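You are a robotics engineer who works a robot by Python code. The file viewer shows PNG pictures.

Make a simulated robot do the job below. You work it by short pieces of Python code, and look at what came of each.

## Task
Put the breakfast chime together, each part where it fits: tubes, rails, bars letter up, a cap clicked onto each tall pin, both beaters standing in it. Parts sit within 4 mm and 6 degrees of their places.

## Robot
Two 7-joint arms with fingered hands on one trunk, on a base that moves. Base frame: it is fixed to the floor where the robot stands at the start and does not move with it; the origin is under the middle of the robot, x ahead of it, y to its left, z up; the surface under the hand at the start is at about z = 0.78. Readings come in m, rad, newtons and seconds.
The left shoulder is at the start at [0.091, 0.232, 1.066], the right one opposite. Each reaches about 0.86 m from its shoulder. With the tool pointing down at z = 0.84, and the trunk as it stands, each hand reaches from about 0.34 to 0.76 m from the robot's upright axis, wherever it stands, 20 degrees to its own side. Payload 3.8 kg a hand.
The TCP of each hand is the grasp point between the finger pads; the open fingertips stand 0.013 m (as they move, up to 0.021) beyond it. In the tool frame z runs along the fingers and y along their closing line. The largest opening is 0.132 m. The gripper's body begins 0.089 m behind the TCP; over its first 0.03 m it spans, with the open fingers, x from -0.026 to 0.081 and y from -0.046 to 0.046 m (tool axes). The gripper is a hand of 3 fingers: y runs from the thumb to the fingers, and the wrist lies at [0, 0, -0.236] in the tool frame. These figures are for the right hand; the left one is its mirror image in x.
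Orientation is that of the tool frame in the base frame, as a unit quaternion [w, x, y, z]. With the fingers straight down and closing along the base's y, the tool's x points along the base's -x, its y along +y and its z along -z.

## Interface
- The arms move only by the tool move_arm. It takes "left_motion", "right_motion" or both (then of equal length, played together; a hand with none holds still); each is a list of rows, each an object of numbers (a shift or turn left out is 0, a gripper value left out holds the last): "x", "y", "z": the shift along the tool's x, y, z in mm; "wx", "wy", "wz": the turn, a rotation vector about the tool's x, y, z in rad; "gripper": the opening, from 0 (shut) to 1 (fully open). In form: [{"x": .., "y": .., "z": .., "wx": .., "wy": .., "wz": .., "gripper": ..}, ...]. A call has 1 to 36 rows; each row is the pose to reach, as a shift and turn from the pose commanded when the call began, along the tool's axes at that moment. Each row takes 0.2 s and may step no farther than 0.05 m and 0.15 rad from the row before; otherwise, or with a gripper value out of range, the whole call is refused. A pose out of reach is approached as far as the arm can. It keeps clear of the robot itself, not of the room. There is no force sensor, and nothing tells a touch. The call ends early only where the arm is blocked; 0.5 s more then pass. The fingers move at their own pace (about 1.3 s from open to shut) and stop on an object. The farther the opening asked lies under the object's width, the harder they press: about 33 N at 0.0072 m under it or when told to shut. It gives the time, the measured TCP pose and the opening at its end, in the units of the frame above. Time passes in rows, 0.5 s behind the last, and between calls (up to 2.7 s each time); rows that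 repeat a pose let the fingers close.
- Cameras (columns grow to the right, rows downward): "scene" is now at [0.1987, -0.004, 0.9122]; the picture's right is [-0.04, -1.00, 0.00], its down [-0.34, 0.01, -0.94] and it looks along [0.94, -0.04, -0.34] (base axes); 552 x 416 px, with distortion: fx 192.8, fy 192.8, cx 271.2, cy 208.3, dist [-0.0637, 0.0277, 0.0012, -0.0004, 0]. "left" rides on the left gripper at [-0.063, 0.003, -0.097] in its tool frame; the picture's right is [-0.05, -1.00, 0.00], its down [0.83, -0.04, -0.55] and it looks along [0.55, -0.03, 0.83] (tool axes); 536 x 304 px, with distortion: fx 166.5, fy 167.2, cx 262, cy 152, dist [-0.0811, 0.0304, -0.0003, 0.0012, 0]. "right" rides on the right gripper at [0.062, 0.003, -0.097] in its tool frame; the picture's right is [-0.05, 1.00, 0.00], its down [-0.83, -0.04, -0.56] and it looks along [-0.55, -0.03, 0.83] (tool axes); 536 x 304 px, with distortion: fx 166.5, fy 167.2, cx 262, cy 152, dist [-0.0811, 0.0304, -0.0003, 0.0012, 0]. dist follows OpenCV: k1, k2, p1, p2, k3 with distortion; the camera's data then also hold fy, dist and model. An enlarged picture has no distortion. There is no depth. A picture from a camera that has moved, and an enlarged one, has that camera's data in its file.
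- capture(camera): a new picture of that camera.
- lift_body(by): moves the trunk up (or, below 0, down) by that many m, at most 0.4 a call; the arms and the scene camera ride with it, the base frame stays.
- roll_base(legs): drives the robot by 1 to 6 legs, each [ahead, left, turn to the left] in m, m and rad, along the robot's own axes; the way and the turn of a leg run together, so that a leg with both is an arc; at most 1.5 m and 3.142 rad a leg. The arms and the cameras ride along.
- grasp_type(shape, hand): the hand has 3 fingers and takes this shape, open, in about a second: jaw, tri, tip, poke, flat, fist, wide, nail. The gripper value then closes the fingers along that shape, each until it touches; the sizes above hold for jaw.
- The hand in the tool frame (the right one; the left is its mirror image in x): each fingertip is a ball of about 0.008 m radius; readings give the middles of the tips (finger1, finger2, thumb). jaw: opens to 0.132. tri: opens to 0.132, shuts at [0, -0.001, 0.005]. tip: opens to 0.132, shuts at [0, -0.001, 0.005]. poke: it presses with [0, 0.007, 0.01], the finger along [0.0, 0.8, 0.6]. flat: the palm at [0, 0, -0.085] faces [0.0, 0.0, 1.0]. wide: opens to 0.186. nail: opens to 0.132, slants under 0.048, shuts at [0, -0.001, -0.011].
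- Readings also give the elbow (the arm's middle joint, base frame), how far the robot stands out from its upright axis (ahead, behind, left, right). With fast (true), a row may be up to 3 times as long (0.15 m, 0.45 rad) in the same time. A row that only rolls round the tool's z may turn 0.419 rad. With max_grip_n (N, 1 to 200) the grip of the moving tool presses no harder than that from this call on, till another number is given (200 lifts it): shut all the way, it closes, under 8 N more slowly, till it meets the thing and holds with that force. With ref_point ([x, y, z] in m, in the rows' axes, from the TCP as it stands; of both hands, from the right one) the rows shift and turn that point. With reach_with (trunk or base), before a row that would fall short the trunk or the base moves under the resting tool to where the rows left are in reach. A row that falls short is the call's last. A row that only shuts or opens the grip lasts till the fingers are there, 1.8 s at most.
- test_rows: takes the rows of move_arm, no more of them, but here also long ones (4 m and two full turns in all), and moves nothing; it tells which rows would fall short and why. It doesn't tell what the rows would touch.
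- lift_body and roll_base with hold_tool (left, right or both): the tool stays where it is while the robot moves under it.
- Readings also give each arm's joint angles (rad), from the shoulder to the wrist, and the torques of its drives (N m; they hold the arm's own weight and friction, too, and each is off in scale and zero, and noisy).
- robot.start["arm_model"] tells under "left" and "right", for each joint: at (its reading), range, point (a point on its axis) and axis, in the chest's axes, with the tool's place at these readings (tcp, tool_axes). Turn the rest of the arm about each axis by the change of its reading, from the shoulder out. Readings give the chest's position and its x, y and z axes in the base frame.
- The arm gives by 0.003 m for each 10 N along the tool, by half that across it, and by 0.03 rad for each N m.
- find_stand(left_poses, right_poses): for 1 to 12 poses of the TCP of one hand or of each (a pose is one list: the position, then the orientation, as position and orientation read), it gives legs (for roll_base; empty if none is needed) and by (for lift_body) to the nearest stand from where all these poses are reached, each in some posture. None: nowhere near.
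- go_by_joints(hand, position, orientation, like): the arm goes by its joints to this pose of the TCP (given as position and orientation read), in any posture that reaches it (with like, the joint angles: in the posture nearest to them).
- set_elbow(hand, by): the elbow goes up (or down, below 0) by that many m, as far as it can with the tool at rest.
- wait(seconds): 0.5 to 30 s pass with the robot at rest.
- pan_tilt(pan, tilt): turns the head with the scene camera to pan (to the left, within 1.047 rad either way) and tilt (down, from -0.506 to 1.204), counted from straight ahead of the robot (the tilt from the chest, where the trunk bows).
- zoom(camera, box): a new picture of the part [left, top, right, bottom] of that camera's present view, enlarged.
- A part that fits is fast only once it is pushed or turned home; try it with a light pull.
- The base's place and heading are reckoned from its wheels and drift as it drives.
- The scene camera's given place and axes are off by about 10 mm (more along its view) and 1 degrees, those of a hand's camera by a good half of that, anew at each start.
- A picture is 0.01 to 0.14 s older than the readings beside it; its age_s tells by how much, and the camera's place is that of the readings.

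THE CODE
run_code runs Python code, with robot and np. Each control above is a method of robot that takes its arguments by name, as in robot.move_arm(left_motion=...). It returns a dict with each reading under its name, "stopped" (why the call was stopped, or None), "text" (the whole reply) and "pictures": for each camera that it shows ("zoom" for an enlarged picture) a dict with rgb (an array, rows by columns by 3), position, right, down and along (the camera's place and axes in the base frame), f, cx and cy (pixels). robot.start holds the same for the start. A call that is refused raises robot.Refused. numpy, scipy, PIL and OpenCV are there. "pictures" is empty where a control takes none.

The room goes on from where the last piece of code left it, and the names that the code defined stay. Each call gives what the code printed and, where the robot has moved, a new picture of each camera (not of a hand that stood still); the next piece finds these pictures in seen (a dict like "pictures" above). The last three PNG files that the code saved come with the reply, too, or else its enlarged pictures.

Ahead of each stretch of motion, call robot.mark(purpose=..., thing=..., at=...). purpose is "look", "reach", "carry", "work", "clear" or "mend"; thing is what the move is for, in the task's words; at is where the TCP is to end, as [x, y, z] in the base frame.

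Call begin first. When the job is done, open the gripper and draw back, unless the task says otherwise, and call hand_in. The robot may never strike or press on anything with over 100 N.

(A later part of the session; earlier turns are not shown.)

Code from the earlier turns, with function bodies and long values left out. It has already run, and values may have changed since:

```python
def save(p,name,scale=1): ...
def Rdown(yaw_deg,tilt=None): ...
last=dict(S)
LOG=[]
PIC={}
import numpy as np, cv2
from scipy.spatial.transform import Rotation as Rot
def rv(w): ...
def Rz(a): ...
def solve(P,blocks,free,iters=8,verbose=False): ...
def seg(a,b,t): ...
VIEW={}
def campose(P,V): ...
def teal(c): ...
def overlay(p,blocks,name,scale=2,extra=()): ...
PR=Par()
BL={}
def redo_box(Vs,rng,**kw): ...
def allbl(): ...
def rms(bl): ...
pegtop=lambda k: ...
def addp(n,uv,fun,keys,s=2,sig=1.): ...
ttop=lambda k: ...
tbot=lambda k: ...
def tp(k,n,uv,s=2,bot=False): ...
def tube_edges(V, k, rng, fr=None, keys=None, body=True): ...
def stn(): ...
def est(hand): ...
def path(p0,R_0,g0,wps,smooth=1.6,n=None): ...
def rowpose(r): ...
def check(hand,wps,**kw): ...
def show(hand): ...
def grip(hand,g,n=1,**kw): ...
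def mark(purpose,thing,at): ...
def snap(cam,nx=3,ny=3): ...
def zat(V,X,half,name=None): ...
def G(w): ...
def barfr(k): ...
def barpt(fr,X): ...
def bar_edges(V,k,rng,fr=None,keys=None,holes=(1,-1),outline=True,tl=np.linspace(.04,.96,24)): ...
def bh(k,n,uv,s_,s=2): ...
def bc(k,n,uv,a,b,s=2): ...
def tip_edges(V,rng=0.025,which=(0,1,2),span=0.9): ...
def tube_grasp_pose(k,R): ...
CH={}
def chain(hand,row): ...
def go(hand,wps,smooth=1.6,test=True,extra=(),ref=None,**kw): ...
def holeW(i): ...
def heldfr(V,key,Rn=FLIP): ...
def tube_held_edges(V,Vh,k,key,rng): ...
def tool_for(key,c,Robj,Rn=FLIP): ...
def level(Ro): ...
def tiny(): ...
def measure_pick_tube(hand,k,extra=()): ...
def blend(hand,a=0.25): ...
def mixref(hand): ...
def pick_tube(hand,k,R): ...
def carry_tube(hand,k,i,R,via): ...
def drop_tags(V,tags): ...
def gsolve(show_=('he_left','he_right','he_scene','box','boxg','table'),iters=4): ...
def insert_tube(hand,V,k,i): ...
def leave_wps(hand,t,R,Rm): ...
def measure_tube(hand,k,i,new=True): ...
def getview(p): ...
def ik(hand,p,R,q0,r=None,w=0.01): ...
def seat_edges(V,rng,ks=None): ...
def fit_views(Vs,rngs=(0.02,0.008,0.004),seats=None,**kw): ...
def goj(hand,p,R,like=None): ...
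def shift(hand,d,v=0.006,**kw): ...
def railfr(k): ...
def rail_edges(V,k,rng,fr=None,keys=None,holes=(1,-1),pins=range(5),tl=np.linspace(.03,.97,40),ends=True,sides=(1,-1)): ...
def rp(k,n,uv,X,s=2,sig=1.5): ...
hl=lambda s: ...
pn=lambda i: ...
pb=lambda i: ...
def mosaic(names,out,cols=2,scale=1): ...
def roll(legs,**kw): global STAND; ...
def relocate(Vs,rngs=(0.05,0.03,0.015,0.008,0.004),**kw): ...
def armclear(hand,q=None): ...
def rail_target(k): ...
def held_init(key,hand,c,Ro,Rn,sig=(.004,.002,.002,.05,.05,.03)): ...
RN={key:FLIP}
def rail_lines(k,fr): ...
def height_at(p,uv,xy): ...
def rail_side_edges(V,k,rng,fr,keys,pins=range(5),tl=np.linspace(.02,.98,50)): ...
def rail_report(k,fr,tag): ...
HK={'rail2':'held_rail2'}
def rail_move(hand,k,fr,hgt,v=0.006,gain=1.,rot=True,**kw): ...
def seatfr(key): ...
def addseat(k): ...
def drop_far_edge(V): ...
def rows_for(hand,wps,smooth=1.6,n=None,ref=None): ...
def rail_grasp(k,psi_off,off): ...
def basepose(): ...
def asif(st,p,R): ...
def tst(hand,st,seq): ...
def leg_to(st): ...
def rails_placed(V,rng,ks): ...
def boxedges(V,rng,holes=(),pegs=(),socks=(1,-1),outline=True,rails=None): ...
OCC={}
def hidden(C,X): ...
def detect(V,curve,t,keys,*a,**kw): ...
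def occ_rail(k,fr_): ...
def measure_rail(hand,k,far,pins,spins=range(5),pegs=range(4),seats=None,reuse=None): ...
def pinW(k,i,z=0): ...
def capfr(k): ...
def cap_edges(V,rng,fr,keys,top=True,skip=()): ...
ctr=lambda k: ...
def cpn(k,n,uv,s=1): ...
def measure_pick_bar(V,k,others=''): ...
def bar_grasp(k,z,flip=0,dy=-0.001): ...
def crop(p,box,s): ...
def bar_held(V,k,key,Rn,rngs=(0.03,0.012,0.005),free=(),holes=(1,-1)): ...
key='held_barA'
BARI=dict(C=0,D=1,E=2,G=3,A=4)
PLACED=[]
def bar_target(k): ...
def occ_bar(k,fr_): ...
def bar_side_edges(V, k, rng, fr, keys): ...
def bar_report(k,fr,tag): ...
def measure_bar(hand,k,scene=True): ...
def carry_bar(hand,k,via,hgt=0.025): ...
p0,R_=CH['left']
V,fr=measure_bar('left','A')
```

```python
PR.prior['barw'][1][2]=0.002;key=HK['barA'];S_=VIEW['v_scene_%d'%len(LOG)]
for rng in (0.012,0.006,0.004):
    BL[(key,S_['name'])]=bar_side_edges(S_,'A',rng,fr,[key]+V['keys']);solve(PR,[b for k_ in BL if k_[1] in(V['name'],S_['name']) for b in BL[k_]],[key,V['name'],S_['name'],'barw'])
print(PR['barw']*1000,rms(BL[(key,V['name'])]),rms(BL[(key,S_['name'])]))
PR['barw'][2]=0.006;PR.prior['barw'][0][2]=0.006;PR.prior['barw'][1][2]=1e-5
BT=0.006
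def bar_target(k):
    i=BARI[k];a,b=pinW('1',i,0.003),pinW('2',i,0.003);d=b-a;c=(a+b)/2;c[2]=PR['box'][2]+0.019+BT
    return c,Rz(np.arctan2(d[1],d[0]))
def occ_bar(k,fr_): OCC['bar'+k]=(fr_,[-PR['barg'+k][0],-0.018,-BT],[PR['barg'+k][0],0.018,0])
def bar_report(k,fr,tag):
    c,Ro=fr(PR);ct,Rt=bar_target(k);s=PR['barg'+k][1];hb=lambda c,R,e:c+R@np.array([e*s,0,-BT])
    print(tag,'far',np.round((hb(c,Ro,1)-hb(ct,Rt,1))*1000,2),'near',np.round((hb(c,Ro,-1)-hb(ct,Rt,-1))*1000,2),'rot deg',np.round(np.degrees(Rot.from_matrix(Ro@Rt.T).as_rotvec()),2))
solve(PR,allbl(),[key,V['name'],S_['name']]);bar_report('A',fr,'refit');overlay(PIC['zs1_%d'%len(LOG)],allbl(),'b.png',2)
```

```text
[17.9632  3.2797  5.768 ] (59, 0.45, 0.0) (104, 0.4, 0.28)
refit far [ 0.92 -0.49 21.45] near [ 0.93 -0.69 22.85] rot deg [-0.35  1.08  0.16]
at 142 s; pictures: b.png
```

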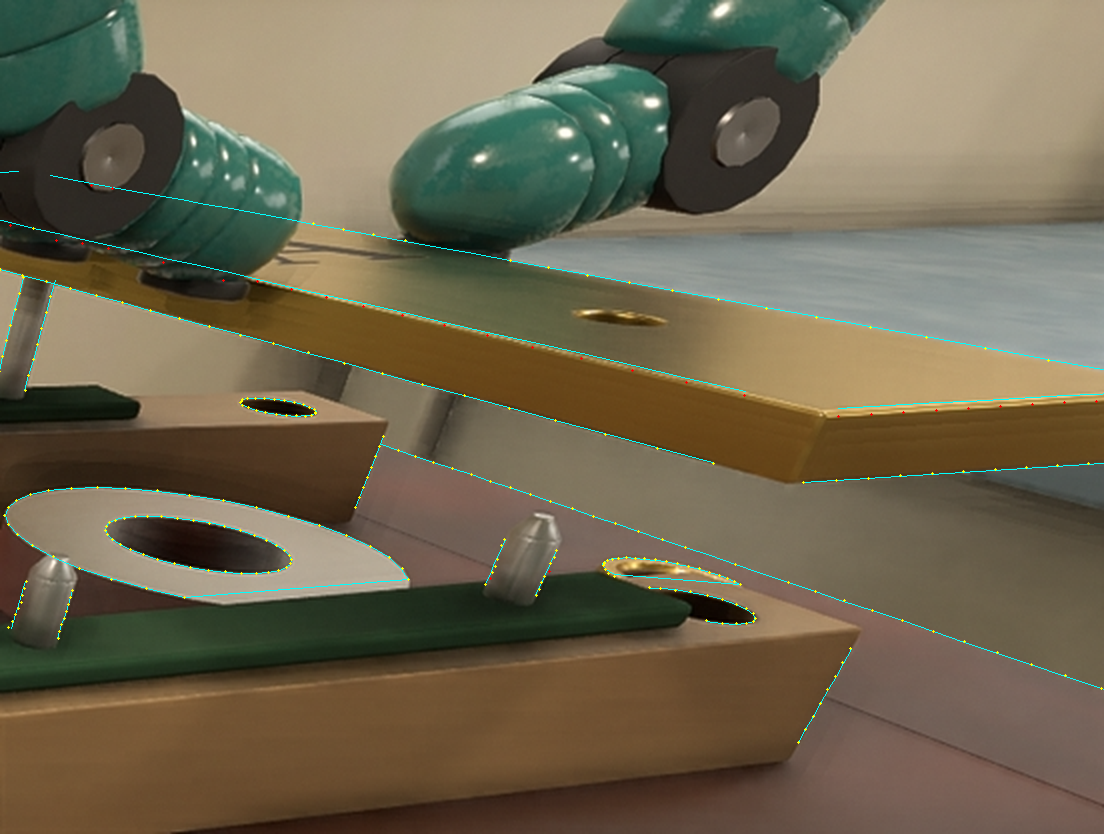

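```python
p,R=est('left');R2=rv([0.002,-0.008,-0.002])@R
go('left',[(p+[-0.0006,0.0004,-0.004],R2,None,0.003),(p+[-0.0007,0.0005,-0.0213],R2,None,0.005)])
V,fr=measure_bar('left','A')
```

```text
left t 143.4 p [ 434.4764 -337.5269  901.7253] rpy [ 0.24 -0.1  -2.02] open 0.027 tips [[-0.0119, 0.0209, -0.0101], [0.0122, 0.021, -0.0097], [0.0, -0.0256, -0.0106]] q [2.026, 0.38, -1.26, 1.613, -1.527, 1.613, 0.323] tq [12.43, 3.9, 10.02, 2.16, -0.1, -0.01, 0.04]
  miss mm [-1.3655  0.3217  0.3242]
held_barA_68 [ 0.1993 -1.799  -4.8384 13.7395  7.8006 -4.6788] (63, 0.31, 0.03) centre [ 434.446  -339.2011  906.809 ] tilt deg [0.3749 0.5056]
v_left_68 (373, 1.48, 0.3) [ 0.4184 -0.083  -0.0876 -0.1315  2.3076  5.4024]
v_scene_68 (631, 0.38, 0.05) [ 0.2388 -0.4481  0.0229 -0.1147 -0.0334  0.8766]
hand only far [-0.48  0.54  1.08] near [-0.49 -0.    1.72] rot deg [-0.51  0.51  0.42]
both far [-0.58  0.49  1.01] near [-0.59 -0.05  1.5 ] rot deg [-0.53  0.39  0.41]
(63, 0.66, 0.03) (94, 1.11, 0.4)
at 143 s; pictures: scene, left, b.png, a.png
```

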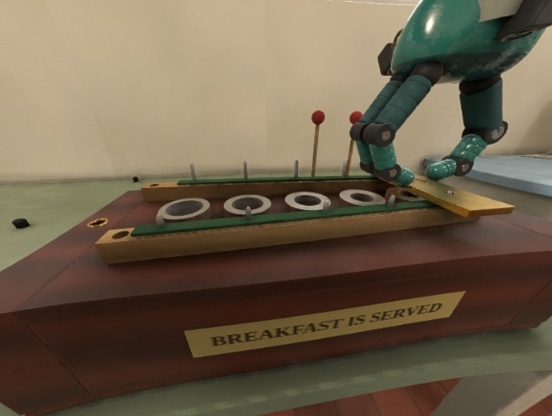

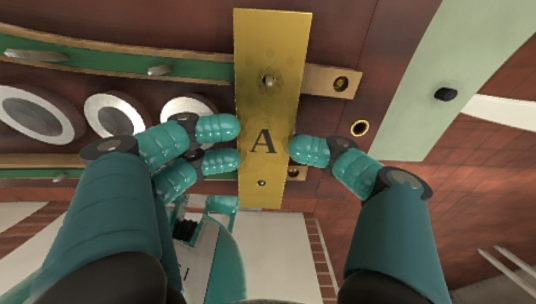

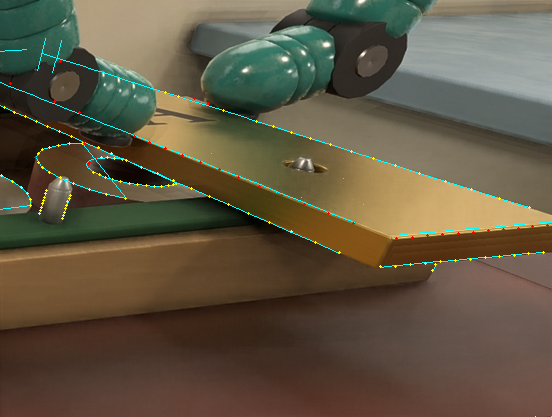

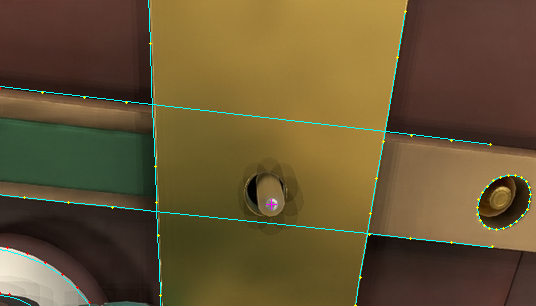

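```python
for k_ in [k for k in BL if k[1] in (V['name'],'v_scene_%d'%len(LOG))]: BL.pop(k_)
def bseatfr(k): return seatfr('seatb'+k)
def placed_bar(k):
    ct,Rt=bar_target(k);b=PR['box'];PR.add('seatb'+k,np.r_[Rz(-b[3])@(ct-b[:3]),0,0,np.arctan2(Rt[1,0],Rt[0,0])-b[3]],[.001,.001,.002,.02,.01,.02]);occ_bar(k,bseatfr(k));PLACED.append(k)
def leave_bar(hand,k,nxt,flip=0,via=None,hov=0.045):
    mark('clear','bar '+k,est(hand)[0]+[0,0,0.04]);grip(hand,G(0.043));placed_bar(k)
    p0,R_=CH[hand];pg,R=bar_grasp(nxt,PR['bar'+nxt][2]-0.0062,flip)
    wps=[(p0+[0,0,0.04],R_,G(0.046),0.02)]+(via or [])+[(pg+[0,0,hov+0.05],R,None,0.045),(pg+[0,0,hov],R,None,0.025)]
    print(check(hand,wps+[(pg,R,None,0.02)],ref=CH[hand]));mark('reach','bar '+nxt,pg);go(hand,wps,ref=CH[hand])
shift('left',[0.0003,0,-0.0008],v=0.003)
leave_bar('left','A','G',via=[([0.45,-0.1,0.965],Rdown(-2),None,0.045),([0.49,0.35,0.92],Rdown(-2),None,0.045)])
V=snap('left');zat(V,PR['barG'][:3],70,'zg');measure_pick_bar(V,'G');blend('left',0.5);overlay(PIC['zg'],allbl(),'a.png',1)
S_=snap('scene');zat(S_,bar_target('A')[0],50,'zA');save(PIC['zA'],'b.png',1)
```

```text
left t 144.1 p [ 435.5331 -337.8423  901.4075] rpy [ 0.23 -0.09 -2.02] open 0.027 tips [[-0.0119, 0.0209, -0.0101], [0.0122, 0.021, -0.0097], [0.0, -0.0256, -0.0106]] q [2.026, 0.38, -1.26, 1.609, -1.527, 1.613, 0.319] tq [12.39, 3.97, 9.94, 1.62, -0.07, 0.05, -0.09]
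  miss mm [ 0.1569 -0.3201  0.4401]
left t 145.6 p [ 435.5833 -337.7424  901.4575] rpy [ 0.23 -0.09 -2.02] open 0.0423 tips [[-0.012, 0.0302, -0.0121], [0.0122, 0.0296, -0.0109], [-0.0001, -0.0309, -0.0122]] q [2.026, 0.38, -1.26, 1.609, -1.527, 1.613, 0.319] tq [12.78, 3.98, 9.88, 1.69, -0.08, 0.06, -0.02]
(27, 'every row is in reach')
left t 150.8 p [499.9269 506.2307 838.7328] rpy [-0.02  0.03 -1.94] open 0.044 tips [[-0.012, 0.0302, -0.0121], [0.0122, 0.0296, -0.0109], [-0.0001, -0.0317, -0.0125]] q [1.492, 2.175, -1.84, 1.393, -0.958, 1.045, -2.004] tq [0.36, 7.36, 6.77, -0.62, 0.0, -0.05, 0.08]
  miss mm [0.1783 0.5698 1.6135]
bar G [499.7504 504.6633 798.3362 -32.1406] [72.388  40.0507 -0.0359] view [-0.0559  0.8283  0.815   0.1463  0.3023  0.1451] (109, 0.27, 0.04)
  est-chain mm [0.2292 1.5822 2.5853] deg [ 0.0087  0.0204 -0.1303]
at 151 s; pictures: scene, left, a.png, b.png
```

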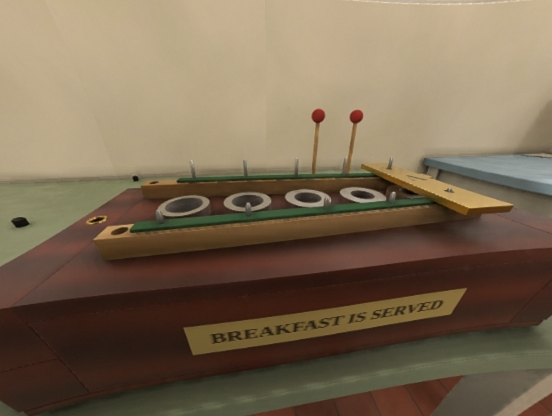

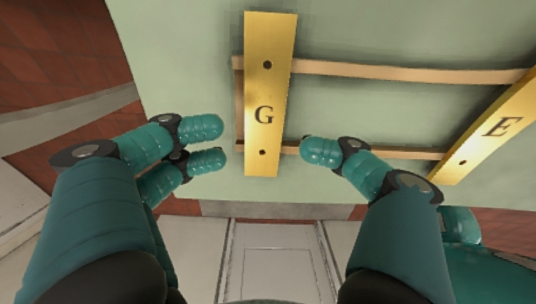

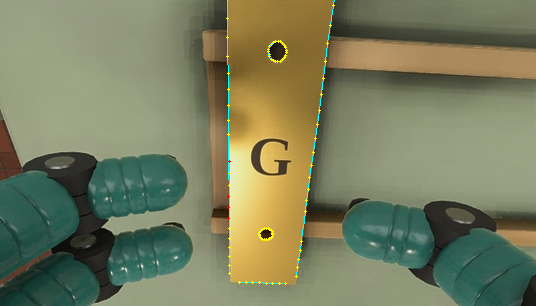

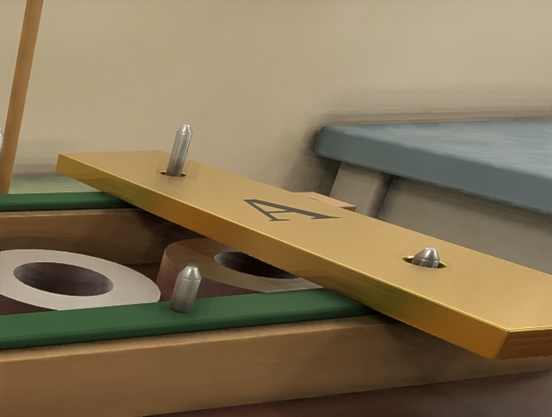

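```python
def pick_bar(hand,k,flip=0,dz=-0.0068,force=6):
    pg,R=bar_grasp(k,PR['bar'+k][2]+dz,flip,dy=-0.0015);p,Rm=mixref(hand);p[2]=0.3*p[2]+0.7*est(hand)[0][2]
    go(hand,[(pg+[0,0,0.012],R,None,0.02),(pg,R,None,0.007)],ref=(p,Rm))
    V=snap(hand,2,2);measure_pick_bar(V,k);e=est(hand)[0]-pg;print('  off grasp pose mm',e*1000)
    if e[2]>0.0012 or abs(e[1])>0.003: shift(hand,-e*[0.7,0.7,1],v=0.003)
    grip(hand,0,max_grip_n=force)
    assert 0.022<last[hand+'_opening']<0.036
def lift_bar(hand,k,flip=0):
    mark('carry','bar '+k,bar_target(k)[0]);shift(hand,[0,0,0.032],v=0.008)
    V=snap(hand,2,2);zat(V,est(hand)[0],75,'nail4');key='held_bar'+k;RN[key]=np.diag([-1.,1,-1]);HK['bar'+k]=key
    PR.add(key,[0,-0.002,-0.005,0,0,0],(.002,.002,.003,.1,.1,.05));OCC.pop('bar'+k,None)
    fr=bar_held(V,k,key,RN[key],holes=(-1,));overlay(PIC['nail4'],allbl(),'a.png',1);return V,fr
pick_bar('left','G');V,fr=lift_bar('left','G')
```

```text
left t 152.5 p [498.7133 505.3777 790.9805] rpy [ 0.02 -0.03 -1.98] open 0.044 tips [[-0.012, 0.0302, -0.0121], [0.0122, 0.0296, -0.0109], [-0.0001, -0.0317, -0.0125]] q [1.457, 2.093, -1.95, 1.381, -0.876, 0.897, -2.042] tq [0.91, 8.88, 6.0, -0.58, -0.14, -0.08, 0.05]
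  miss mm [-1.0853 -0.7849 -0.5557]
bar G [499.7517 504.6633 798.3344 -32.1846] [72.3869 40.0895 -0.0524] view [ 0.1897  0.9666 -1.7225 -0.5053 -3.0329  0.2732] (95, 0.66, 0.09)
  off grasp pose mm [-0.528  -0.3543 -2.2204]
left t 153.6 p [498.6869 505.2789 791.2132] rpy [ 0.03 -0.09 -1.93] open 0.032 tips [[-0.0122, 0.023, -0.0113], [0.0121, 0.0231, -0.0112], [-0.0005, -0.0267, -0.0124]] q [1.457, 2.093, -1.95, 1.381, -0.876, 0.897, -2.042] tq [1.19, 8.26, 6.06, -0.87, -0.2, -0.1, 0.04]
left t 155.2 p [498.2976 504.9488 821.2578] rpy [-0.   -0.1  -1.94] open 0.0274 tips [[-0.0118, 0.0213, -0.0105], [0.0122, 0.0214, -0.0111], [-0.0006, -0.0251, -0.0126]] q [1.522, 2.157, -1.904, 1.398, -0.953, 0.998, -2.005] tq [0.71, 8.19, 6.85, -0.94, -0.08, 0.0, 0.04]
  miss mm [-0.3894 -0.3301 -1.9554]
held_barG [-0.6723 -1.6216 -4.7107 20.3914 19.2605  1.1844] (73, 0.17, 0.05) centre [499.3132 503.2921 826.0443] tilt deg [1.0391 1.0939]
at 155 s; pictures: scene, left, a.png
```

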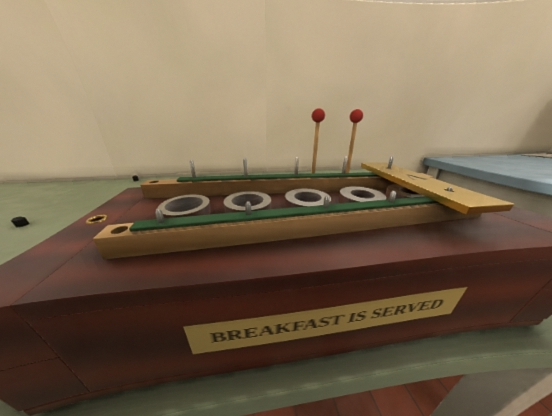

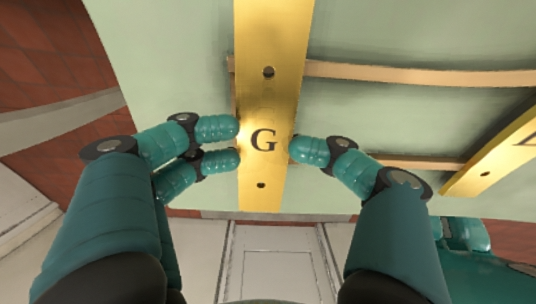

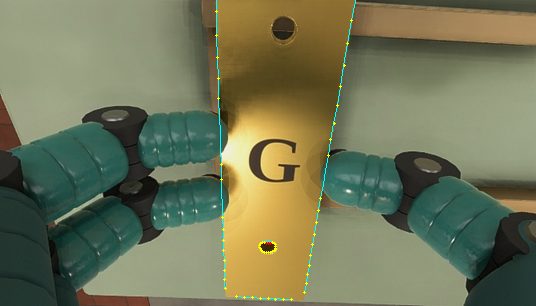

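```python
p0,R_=CH['left']
def refit_seats(Vs):
    """rails may shift in their play: refit them from the present views only"""
    names=[v['name'] for v in Vs]
    for k in ('seatr1','seatr2'):
        PR.prior[k]=(PR[k].copy(),np.array([.0004,.0004,.0001,.005,.001,.002]))
    solve(PR,[b for k_ in BL if k_[1] in names for b in BL[k_]],names+['seatr1','seatr2'])
carry_bar('left','G',[(p0+[0,-0.005,0.04],R_,0.02),([0.47,0.25,0.955],None,0.04),([0.44,-0.2,0.96],None,0.04)],hgt=0.026)
V,fr=measure_bar('left','G');blend('left')
```

```text
(29, 'every row is in reach')
left t 160.8 p [ 436.9767 -282.6654  926.0374] rpy [ 1.18 -1.14 -1.5 ] open 0.0273 tips [[-0.0118, 0.0213, -0.0105], [0.0122, 0.0214, -0.0111], [-0.0006, -0.0251, -0.0126]] q [1.997, 0.52, -1.18, 1.813, -1.504, 1.702, 0.391] tq [12.2, 4.13, 9.98, 1.97, -0.04, 0.08, 0.0]
  miss mm [ 0.5857 -0.862  -0.5935]
held_barG_75 [-1.2521 -1.9355 -4.6811 14.1093 22.0575  0.3235] (45, 0.41, 0.02) centre [ 438.4057 -284.9218  930.428 ] tilt deg [ 0.1129 -0.3638]
v_left_75 (444, 0.95, 0.14) [-0.2232 -0.1193 -0.4783  0.939   3.6887  2.5088]
v_scene_75 (628, 0.34, 0.05) [ 0.3366 -0.4031 -0.0288 -0.0228  0.1069  0.7713]
hand only far [ 1.26 -1.19 24.39] near [ 1.24 -1.74 24.86] rot deg [0.42 0.32 0.39]
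both far [ 1.02 -1.21 24.47] near [ 1.   -1.75 24.61] rot deg [0.55 0.08 0.38]
(45, 0.62, 0.02) (90, 0.57, 0.28)
  est-chain mm [ 0.6632 -1.2145 -1.3705] deg [0.0725 0.1201 0.3366]
at 161 s; pictures: scene, left, b.png, a.png
```

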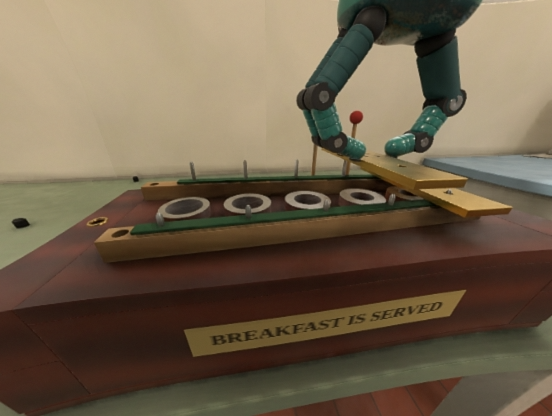

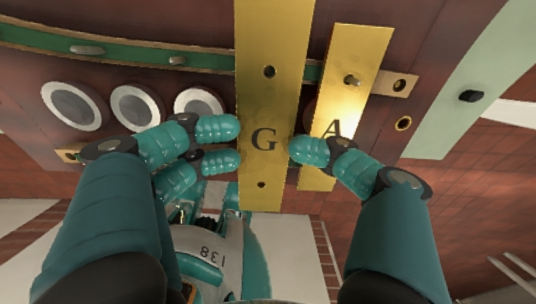

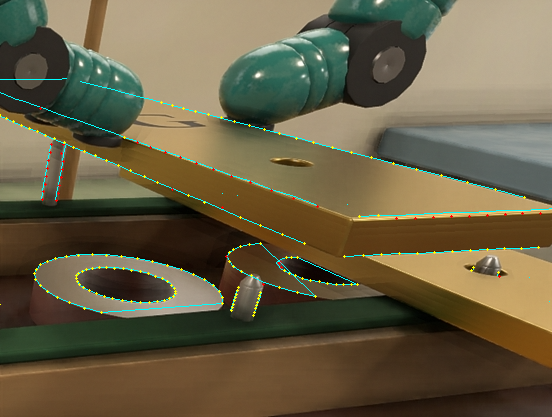

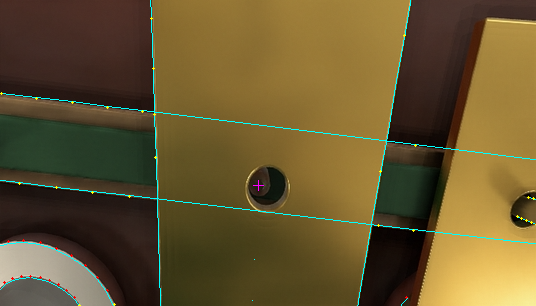

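```python
def local(Vs): 
    names=[v['name'] for v in Vs];return [b for k_ in BL if k_[1] in names for b in BL[k_]]
def measure_bar(hand,k,reuse=None):
    L=len(LOG);Rn=RN['held_bar'+k];s=PR['barg'+k][1]
    if reuse: V,S_=reuse;key=HK['bar'+k]
    else:
        V=snap(hand);S_=snap('scene');key='held_bar%s_%d'%(k,L);PR.add(key,PR[HK['bar'+k]],(.001,.001,.001,.03,.02,.01));HK['bar'+k]=key
    fr=heldfr(V,key,Rn);keys=[key]+V['keys'];c,Ro=fr(PR);occ_bar(k,fr);cam_e=np.sign((campose(PR,V)[0]-c)@Ro[:,0]);Vs=[V,S_]
    if not reuse:
        zat(V,c+Ro[:,0]*cam_e*(s+0.005),45,'zb1_%d'%L);zat(V,c-Ro[:,0]*cam_e*(s+0.01),30,'zb2_%d'%L)
        zat(S_,c-Ro[:,0]*s-[0,0,0.01],50,'zs1_%d'%L);zat(S_,c+Ro[:,0]*s-[0,0,0.01],35,'zs2_%d'%L)
    bar_held(V,k,key,Rn,rngs=(0.012,0.006,0.004),holes=(-cam_e,))
    fit_views(Vs,rngs=(0.012,0.006));refit_seats(Vs)
    for v in Vs: BL[('box',v['name'])]=boxedges(v,0.004)+seat_edges(v,0.004)
    refit_seats(Vs);bar_report(k,fr,'hand only')
    for rng in (0.008,0.004):
        BL[(key,S_['name'])]=[b for b in bar_side_edges(S_,k,rng,fr,keys)];solve(PR,local(Vs),[key,V['name'],S_['name']])
    bar_report(k,fr,'both');print([rms(BL[k_]) for k_ in BL if k_[1] in (V['name'],S_['name'])],PR['seatr1']*1000,PR['seatr2']*1000)
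    overlay(PIC['zs1_%d'%L],allbl(),'b.png',1);overlay(PIC['zb1_%d'%L],allbl(),'a.png',1,extra=[pinW('2',BARI[k],0.023)])
    return V,fr
V,fr=measure_bar('left','G',reuse=(V,VIEW['v_scene_%d'%len(LOG)]))
```

```text
held_barG_75 [-1.2524 -1.9356 -4.6817 14.1126 22.0523  0.3243] (45, 0.4, 0.02) centre [ 438.177  -285.0821  929.9201] tilt deg [ 0.271  -0.4351]
v_left_75 (456, 0.98, 0.19) [-0.218  -0.1184 -0.4789  0.897   3.8496  2.5578]
v_scene_75 (627, 0.34, 0.06) [ 0.3358 -0.4056 -0.0302 -0.0168  0.0978  0.7803]
hand only far [ 0.91 -1.24 24.42] near [ 0.9  -1.59 24.68] rot deg [0.44 0.17 0.25]
both far [ 0.95 -1.23 24.44] near [ 0.94 -1.56 24.7 ] rot deg [0.59 0.17 0.23]
[(45, 0.35, 0.02), (458, 0.26, 0.02), (628, 0.33, 0.03), (94, 0.75, 0.32)] [ -42.9026    0.6168   15.9673  -10.9859    0.2599 1616.941 ] [  42.9728    0.3104   16.024     0.5749    0.2916 1518.979 ]
at 161 s; pictures: b.png, a.png
```

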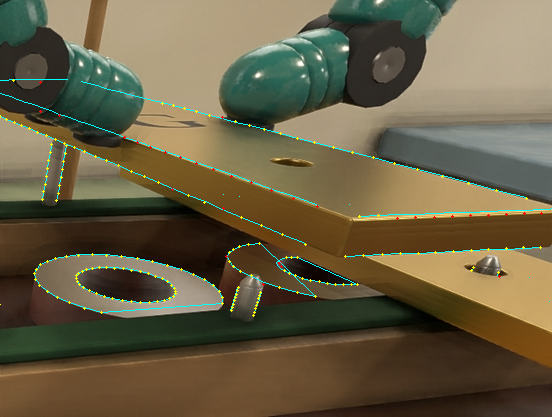

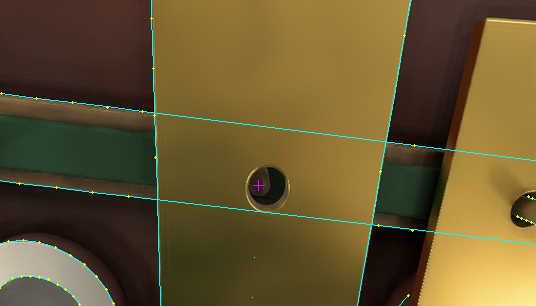

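```python
def lower_bar(hand,k,fr,gain=0.6,hend=0.0012):
    c,Ro=fr(PR);ct,Rt=bar_target(k);p,R=est(hand);d=(ct-c)*[gain,gain,1];w=Rot.from_matrix(Rt@Ro.T).as_rotvec();R2=Rz(w[2]*0.7)@R
    h0=-d[2];low=abs(Ro[2,0])*PR['barg'+k][1]
    go(hand,[(p+[d[0],d[1],-(h0-0.0215)],R2,None,0.003),(p+[d[0],d[1],-(h0-0.016)],R2,None,0.004),(p+[d[0],d[1],-(h0-hend-low)],R2,None,0.005)])
lower_bar('left','G',fr)
V,fr=measure_bar('left','G')
```

```text
left t 162.5 p [ 435.892  -281.7878  901.8558] rpy [ 1.12 -1.03 -2.06] open 0.0263 tips [[-0.0125, 0.0216, -0.0093], [0.0122, 0.0214, -0.0111], [-0.0006, -0.0251, -0.0126]] q [1.958, 0.515, -1.211, 1.827, -1.548, 1.672, 0.387] tq [12.13, 4.02, 9.76, 2.33, -0.1, 0.11, 0.03]
  miss mm [ 0.0604  0.2648 -0.1067]
held_barG_76 [-1.3708 -1.9817 -4.4743 16.6752 45.4532 -0.4034] (45, 0.59, 0.02) centre [ 436.8682 -283.8169  906.604 ] tilt deg [ 1.5586 -0.2387]
v_left_76 (420, 0.3, 0.04) [-0.0336 -0.6346  0.0466  1.3187 -0.6485  1.549 ]
v_scene_76 (539, 0.43, 0.04) [ 0.3197 -0.4158  0.0563 -0.0788  0.2807  0.7381]
hand only far [-0.02 -1.02  0.25] near [ 0.02 -0.72  2.39] rot deg [ 0.31  1.52 -0.22]
both far [-0.16 -1.04  0.05] near [-0.11 -0.71  2.25] rot deg [ 0.3   1.57 -0.24]
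[(45, 0.54, 0.02), (419, 0.3, 0.03), (538, 0.41, 0.03), (92, 1.36, 0.4)] [ -42.8225    0.5542   15.9895   -7.9596    0.2142 1617.4255] [  42.9675    0.3646   16.0353   -0.3917    0.4101 1518.757 ]
at 163 s; pictures: scene, left, b.png, a.png
```

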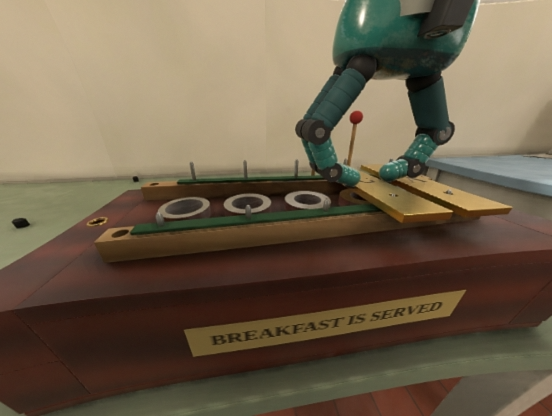

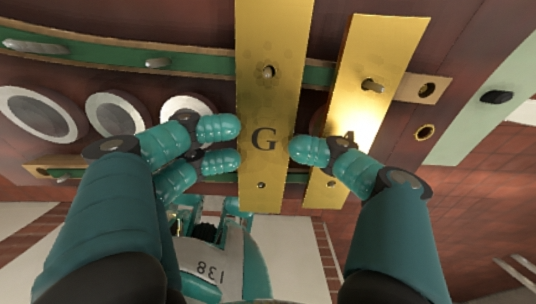

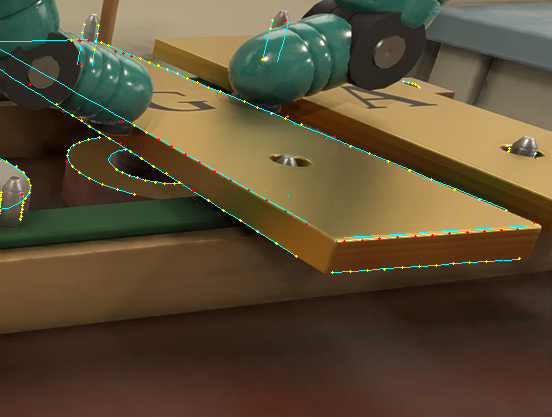

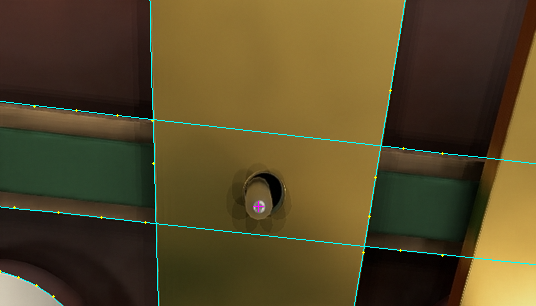

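```python
def leave_bar(hand,k,nxt,flip=0,via=None,hov=0.045):
    mark('clear','bar '+k,est(hand)[0]+[0,0,0.04]);grip(hand,G(0.036));placed_bar(k)
    p0,R_=CH[hand];pg,R=bar_grasp(nxt,PR['bar'+nxt][2]-0.0062,flip)
    wps=[(p0+[0,0,0.02],R_,G(0.036),0.015),(p0+[0,0,0.045],R_,G(0.046),0.025)]+(via or [])+[(pg+[0,0,hov+0.05],R,None,0.045),(pg+[0,0,hov],R,None,0.025)]
    print(check(hand,wps+[(pg,R,None,0.02)],ref=CH[hand]));mark('reach','bar '+nxt,pg);go(hand,wps,ref=CH[hand])
    V=snap(hand);zat(V,PR['bar'+nxt][:3],70,'zg');measure_pick_bar(V,nxt);blend(hand,0.5);overlay(PIC['zg'],allbl(),'a.png',1)
    S_=snap('scene',1,1);zat(S_,bar_target(k)[0],55,'zA');save(PIC['zA'],'b.png',1)
leave_bar('left','G','E',via=[([0.45,-0.1,0.965],Rdown(-2),None,0.045),([0.48,0.17,0.93],Rdown(-2),None,0.045)])
```

```text
left t 163.5 p [ 435.9422 -281.6879  902.0058] rpy [ 1.06 -1.03 -2.06] open 0.0343 tips [[-0.0119, 0.0259, -0.01], [0.0117, 0.0266, -0.0097], [-0.0005, -0.0283, -0.0117]] q [1.958, 0.515, -1.211, 1.827, -1.548, 1.672, 0.387] tq [12.13, 3.89, 9.86, 1.98, -0.04, 0.08, -0.01]
(22, 'every row is in reach')
left t 167.7 p [493.4178 281.5719 835.1271] rpy [ 0.01 -0.02 -1.94] open 0.0427 tips [[-0.0117, 0.0306, -0.0093], [0.0125, 0.0314, -0.0106], [-0.0004, -0.032, -0.012]] q [1.248, 2.232, -1.377, 2.152, -1.325, 0.944, -1.136] tq [1.56, 8.85, 7.06, 0.88, -0.11, -0.05, 0.06]
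  miss mm [ 0.4838 -0.1447 -1.7688]
bar E [492.9369 280.687  798.1395 -31.4634] [77.3042 42.795  -0.1311] view [-0.4697  1.4698 -0.6805  0.3115 -0.2947 -0.0093] (100, 0.26, 0.04)
  est-chain mm [ 0.1595  1.6343 -1.9366] deg [ 0.0349 -0.048  -0.1656]
at 168 s; pictures: scene, left, a.png, b.png
```

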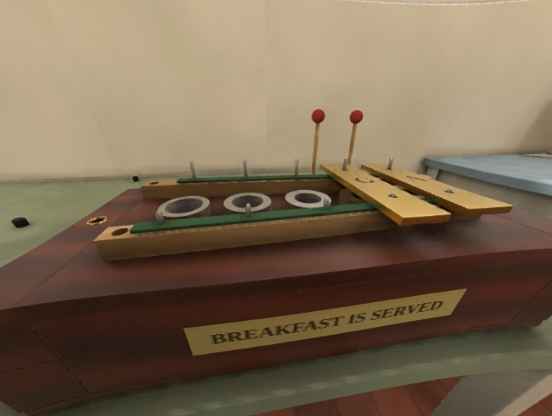

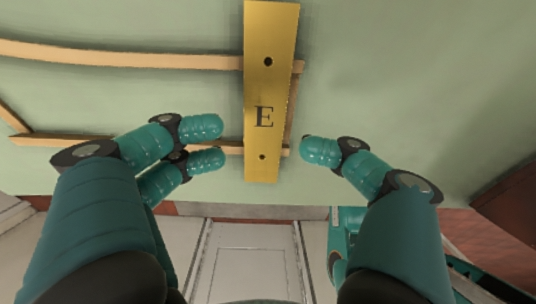

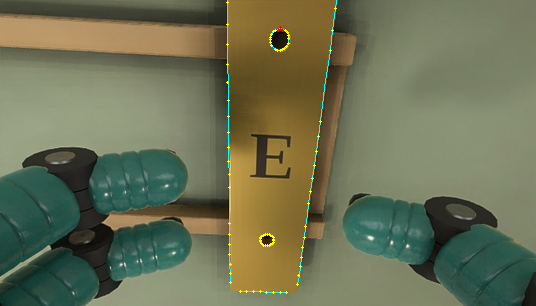

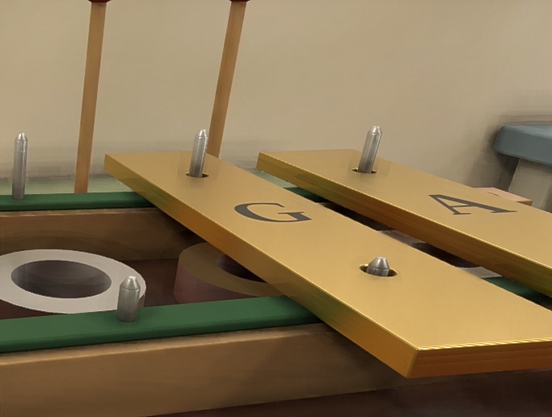

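```python
pick_bar('left','E',dz=-0.0062);V,fr=lift_bar('left','E')
```

```text
left t 169.2 p [493.0112 280.8921 793.0713] rpy [ 0.05  0.02 -1.9 ] open 0.0427 tips [[-0.0117, 0.0306, -0.0093], [0.0125, 0.0314, -0.0106], [-0.0004, -0.032, -0.012]] q [1.183, 2.147, -1.424, 2.133, -1.419, 0.84, -1.072] tq [2.31, 9.02, 6.75, 1.56, -0.13, -0.09, 0.07]
  miss mm [ 0.0271 -1.2942  1.1318]
bar E [492.9257 280.6873 798.1385 -31.4645] [77.3156 42.7932 -0.1173] view [ 0.2985  1.252  -0.0356 -0.1573 -1.4778  0.148 ] (102, 0.25, 0.03)
  off grasp pose mm [0.4642 0.0547 1.0209]
left t 170.5 p [493.4909 279.9971 793.5317] rpy [-0.   -0.11 -1.93] open 0.0285 tips [[-0.0117, 0.0212, -0.011], [0.0116, 0.0212, -0.011], [0.0002, -0.0261, -0.0116]] q [1.185, 2.147, -1.422, 2.135, -1.419, 0.84, -1.07] tq [2.39, 9.42, 6.96, 1.1, -0.05, 0.14, -0.04]
left t 172.0 p [493.9763 278.4926 824.8404] rpy [-0.   -0.03 -1.98] open 0.0278 tips [[-0.0117, 0.0212, -0.011], [0.0116, 0.0212, -0.011], [0.0002, -0.0261, -0.0116]] q [1.269, 2.208, -1.414, 2.154, -1.36, 0.93, -1.108] tq [2.74, 9.0, 7.67, 0.65, 0.02, 0.09, -0.06]
  miss mm [ 0.4853 -1.5045 -0.6913]
held_barE [ 0.0909 -2.0956 -5.2934 12.1123 11.6326 -0.719 ] (73, 0.25, 0.07) centre [494.2296 276.808  830.4426] tilt deg [0.659  0.6793]
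at 172 s; pictures: scene, left, a.png
```

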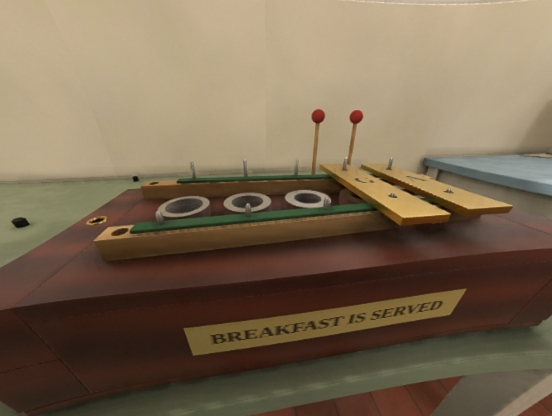

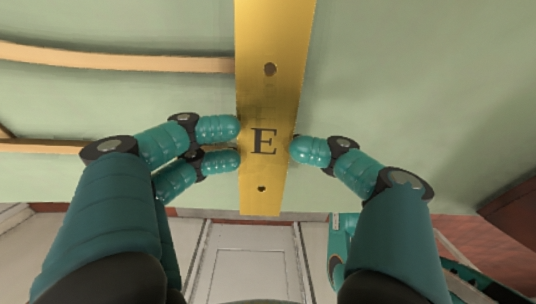

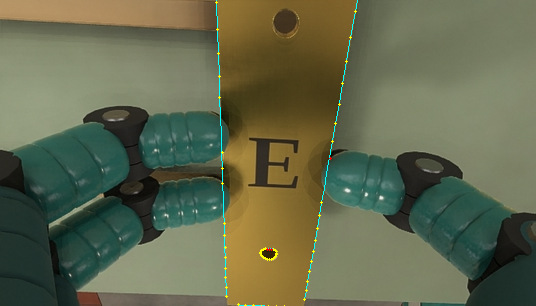

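```python
def carry_bar(hand,k,via,hgt=0.026,bias=(-0.0005,0.001,0)):
    ct,Rt=bar_target(k);p1,R1=tool_for(HK['bar'+k],ct+[0,0,hgt]+bias,Rt,RN['held_bar'+k])
    wps=[(p,R1 if R is None else R,None,v) for p,R,v in via]+[(p1+[0,0,0.028],R1,None,0.035),(p1,R1,None,0.014)]
    print(check(hand,wps+[(p1-[0,0,hgt],R1,None,0.01)],ref=CH[hand]));go(hand,wps,ref=CH[hand])
p0,R_=CH['left']
carry_bar('left','E',[(p0+[0,-0.005,0.04],R_,0.02),([0.465,0.13,0.955],None,0.04),([0.44,-0.16,0.96],None,0.04)])
V,fr=measure_bar('left','E');blend('left')
```

```text
(22, 'every row is in reach')
left t 176.3 p [ 438.959  -225.797   926.5018] rpy [ 0.66 -0.61 -1.53] open 0.0277 tips [[-0.0121, 0.0206, -0.0099], [0.0116, 0.0212, -0.011], [-0.0007, -0.0248, -0.0117]] q [1.951, 0.693, -1.157, 2.011, -1.468, 1.689, 0.414] tq [11.75, 3.37, 9.9, 1.76, -0.12, 0.0, -0.07]
  miss mm [ 0.9299 -1.4719  0.4483]
held_barE_82 [-0.2158 -2.2484 -5.1883 12.9193 15.1975  2.3627] (48, 0.4, 0.06) centre [ 439.0811 -227.9314  931.7674] tilt deg [0.2688 0.0648]
v_left_82 (471, 0.33, 0.04) [-1.0299 -0.3769  1.016   0.5586 -1.1372  0.6694]
v_scene_82 (545, 0.32, 0.03) [ 0.2948 -0.487   0.1643  0.222   0.8229  1.0462]
hand only far [-0.26 -0.79 27.3 ] near [-0.26 -0.9  27.63] rot deg [-0.03  0.22  0.08]
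both far [-0.38 -0.76 27.16] near [-0.39 -0.87 27.5 ] rot deg [0.3  0.22 0.07]
[(48, 0.47, 0.06), (465, 0.31, 0.02), (542, 0.32, 0.02), (91, 0.83, 0.11)] [ -42.8365    0.6019   16.0031  -14.0019    0.6388 1616.8216] [  42.9824    0.3338   16.0193   -0.3623    0.2803 1518.7162]
  est-chain mm [-0.0605 -1.67    1.562 ] deg [0.0066 0.0079 0.1983]
at 176 s; pictures: scene, left, b.png, a.png
```

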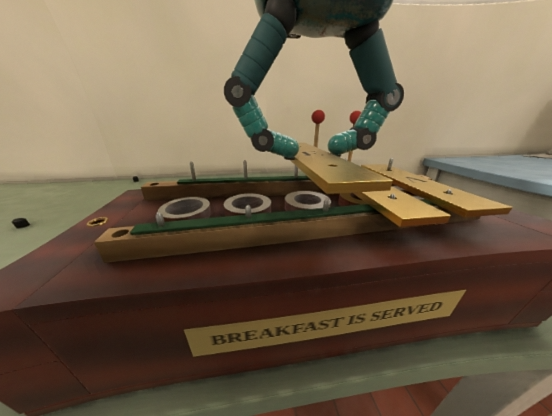

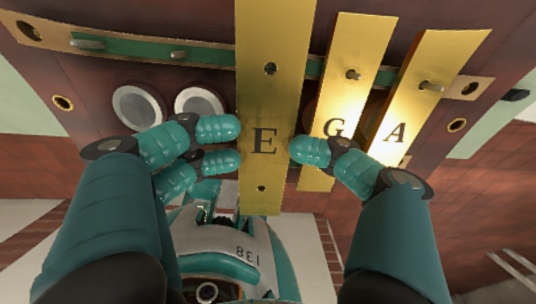

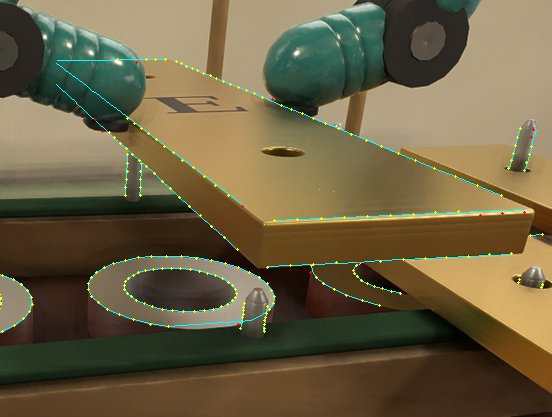

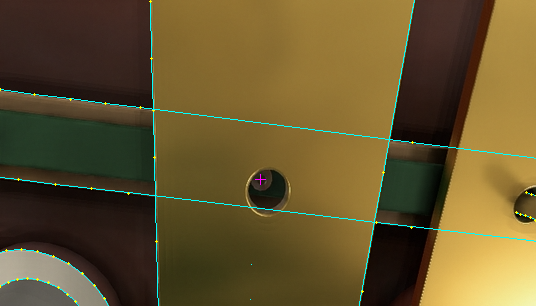

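```python
def lower_bar(hand,k,fr,gain=0.9,hend=0.0012,bias=(0.0004,0.0004,0)):
    c,Ro=fr(PR);ct,Rt=bar_target(k);p,R=est(hand);d=(ct-c)*[gain,gain,1]+bias;w=Rot.from_matrix(Rt@Ro.T).as_rotvec();R2=Rz(w[2]*0.4)@R
    h0=-d[2];low=abs(Ro[2,0])*PR['barg'+k][1]
    go(hand,[(p+[d[0],d[1],-(h0-0.0215)],R2,None,0.003),(p+[d[0],d[1],-(h0-0.016)],R2,None,0.004),(p+[d[0],d[1],-(h0-hend-low)],R2,None,0.005)])
lower_bar('left','E',fr)
V,fr=measure_bar('left','E')
```

```text
left t 178.2 p [ 440.8985 -224.1156  900.4544] rpy [ 0.62 -0.69 -1.58] open 0.0277 tips [[-0.0121, 0.0206, -0.0099], [0.0116, 0.0212, -0.011], [-0.0007, -0.0248, -0.0117]] q [1.904, 0.691, -1.192, 2.021, -1.529, 1.658, 0.407] tq [11.23, 3.45, 8.7, 1.26, -0.35, 0.16, 0.01]
  miss mm [ 2.2047  0.7153 -1.1969]
held_barE_83 [-0.3383 -2.16   -5.2696 17.4646 16.0576  1.7459] (40, 0.4, 0.07) centre [ 440.865  -226.5564  905.7276] tilt deg [0.2512 0.3499]
v_left_83 (376, 0.61, 0.07) [-0.8345  0.1093  0.1939  0.3923  0.7486 -0.8937]
v_scene_83 (470, 0.44, 0.06) [ 0.3874 -0.403   0.0244 -0.0561  0.7474  0.4232]
hand only far [1.58 1.   0.34] near [1.58 0.97 0.86] rot deg [-0.32  0.36  0.02]
both far [1.27 0.98 0.04] near [1.27 1.   0.58] rot deg [ 0.14  0.35 -0.01]
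[(40, 0.74, 0.07), (375, 0.32, 0.05), (471, 0.4, 0.04), (95, 0.67, 0.16)] [ -42.489     0.6116   15.979    -4.4471    0.2117 1617.7477] [  43.1532    0.3357   15.9997    2.287     0.2215 1519.3878]
at 178 s; pictures: scene, left, b.png, a.png
```

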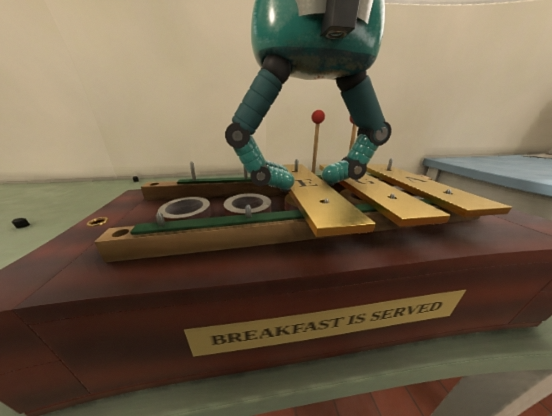

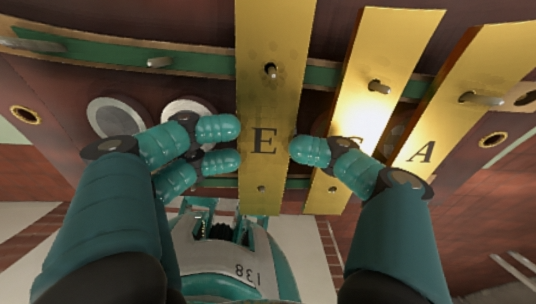

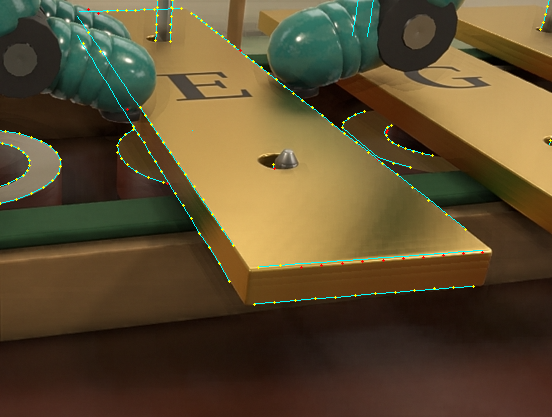

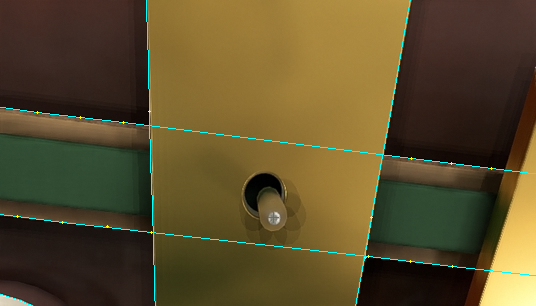

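```python
def lower_bar(hand,k,fr,gain=0.8,hend=0.0012,bias=(0,0,0)):
    c,Ro=fr(PR);ct,Rt=bar_target(k);p,R=est(hand);d=(ct-c)*[gain,gain,1]+bias;w=Rot.from_matrix(Rt@Ro.T).as_rotvec();R2=Rz(w[2]*0.4)@R
    h0=-d[2];low=abs(Ro[2,0])*PR['barg'+k][1]
    go(hand,[(p+[d[0],d[1],-(h0-0.021)],R2,None,0.003),(p+[d[0],d[1],-(h0-0.016)],R2,None,0.004),(p+[d[0],d[1],-(h0-hend-low)],R2,None,0.005)])
leave_bar('left','E','C',via=[([0.58,-0.12,0.955],Rdown(-3),None,0.045)])
```

```text
left t 179.2 p [ 441.4058 -224.2694  900.2847] rpy [ 0.57 -0.62 -1.52] open 0.0349 tips [[-0.0125, 0.0261, -0.0103], [0.0122, 0.0262, -0.0113], [0.0007, -0.0281, -0.012]] q [1.904, 0.691, -1.192, 2.021, -1.529, 1.658, 0.407] tq [11.36, 3.89, 9.35, 2.2, -0.06, 0.08, -0.02]
(18, 'every row is in reach')
left t 182.8 p [770.7379  11.6176 823.7215] rpy [ 0.18 -0.13 -4.19] open 0.0428 tips [[-0.0117, 0.0318, -0.0107], [0.0115, 0.0314, -0.011], [-0.0003, -0.0319, -0.0116]] q [1.648, 1.007, -1.15, 1.07, -1.635, 1.517, -0.962] tq [13.31, 7.1, 8.32, 2.75, -0.1, -0.06, 0.04]
  miss mm [ 1.2426 -0.8352 -1.0756]
bar C [769.4262  11.4539 786.0078 -72.6626] [87.5453 48.3413 -0.211 ] view [0.2992 0.2585 0.0034 0.1211 0.3888 0.8519] (102, 0.24, 0.09)
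  est-chain mm [ 1.3881 -0.4866 -1.0313] deg [ 0.198  -0.1233  0.0081]
at 183 s; pictures: scene, left, a.png, b.png
```

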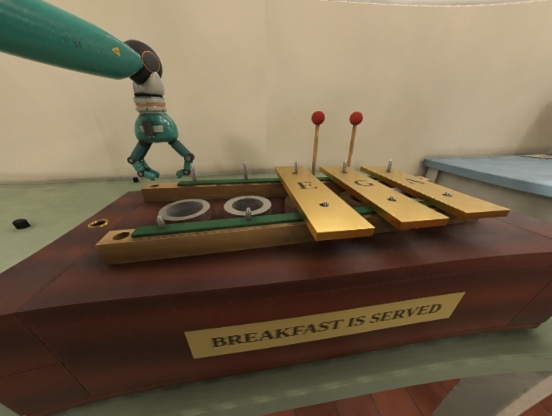

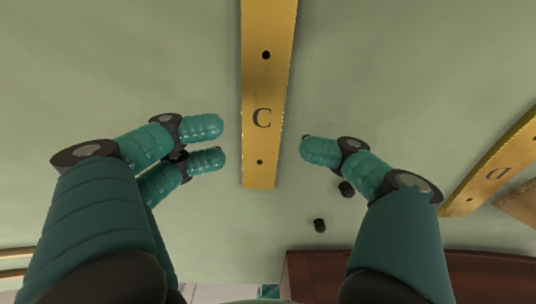

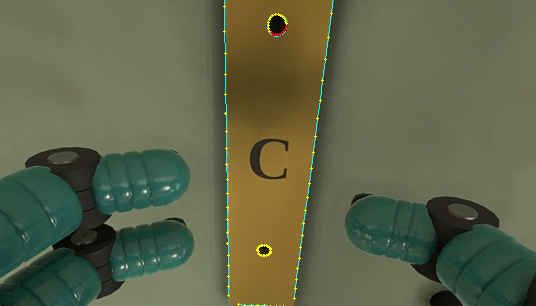

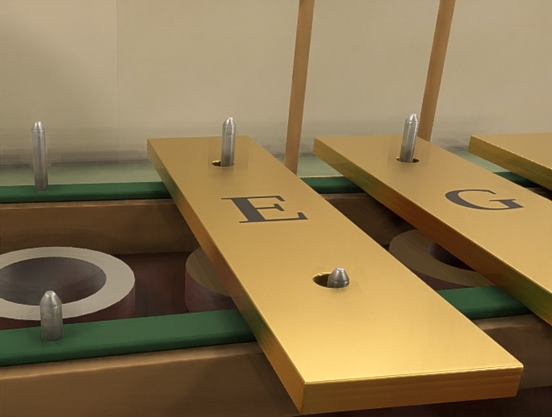

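```python
pick_bar('left','C',dz=-0.007,force=7);V,fr=lift_bar('left','C')
```

```text
left t 184.1 p [769.2749  12.721  780.4512] rpy [ 0.22 -0.18 -4.07] open 0.0428 tips [[-0.0117, 0.0318, -0.0107], [0.0115, 0.0314, -0.011], [-0.0003, -0.0319, -0.0116]] q [1.585, 0.976, -1.164, 1.045, -1.658, 1.442, -0.97] tq [12.9, 6.63, 7.95, 2.57, -0.09, -0.05, 0.02]
  miss mm [-0.2601 -0.229   1.4434]
bar C [769.4232  11.4539 786.01   -72.6678] [87.5437 48.3342 -0.203 ] view [-0.5527  0.6935 -0.363  -0.0622  0.1445  0.3749] (95, 0.21, 0.01)
  off grasp pose mm [-0.682   0.0833  1.2587]
left t 185.1 p [769.2927  12.3896 778.9898] rpy [ 0.08 -0.16 -4.11] open 0.0428 tips [[-0.0117, 0.0318, -0.0107], [0.0115, 0.0314, -0.011], [-0.0003, -0.0319, -0.0116]] q [1.585, 0.97, -1.164, 1.037, -1.658, 1.438, -0.974] tq [13.96, 6.66, 7.98, 2.63, -0.15, 0.03, 0.07]
  miss mm [-0.0378 -0.5853 -0.018 ]
left t 186.2 p [769.12    12.7018 779.2715] rpy [ 0.11 -0.17 -4.16] open 0.0301 tips [[-0.0128, 0.0232, -0.0098], [0.0116, 0.0198, -0.0103], [-0.0003, -0.0295, -0.0119]] q [1.585, 0.97, -1.164, 1.037, -1.658, 1.44, -0.976] tq [13.0, 6.26, 7.99, 2.36, 0.04, 0.01, -0.08]
left t 187.9 p [769.2797  12.8157 810.6588] rpy [ 0.19 -0.17 -4.06] open 0.0259 tips [[-0.0124, 0.0202, -0.0111], [0.0114, 0.0203, -0.0109], [-0.0007, -0.0253, -0.012]] q [1.627, 1.0, -1.152, 1.068, -1.644, 1.494, -0.96] tq [14.03, 7.27, 8.92, 2.47, -0.05, 0.07, -0.01]
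  miss mm [ 0.1597  0.1139 -0.6127]
held_barC [ 0.0357 -2.8254 -4.9243  0.6041  3.9937  2.2372] (71, 0.19, 0.01) centre [769.1106   9.7184 815.6213] tilt deg [ 0.0493 -0.1807]
at 188 s; pictures: scene, left, a.png
```

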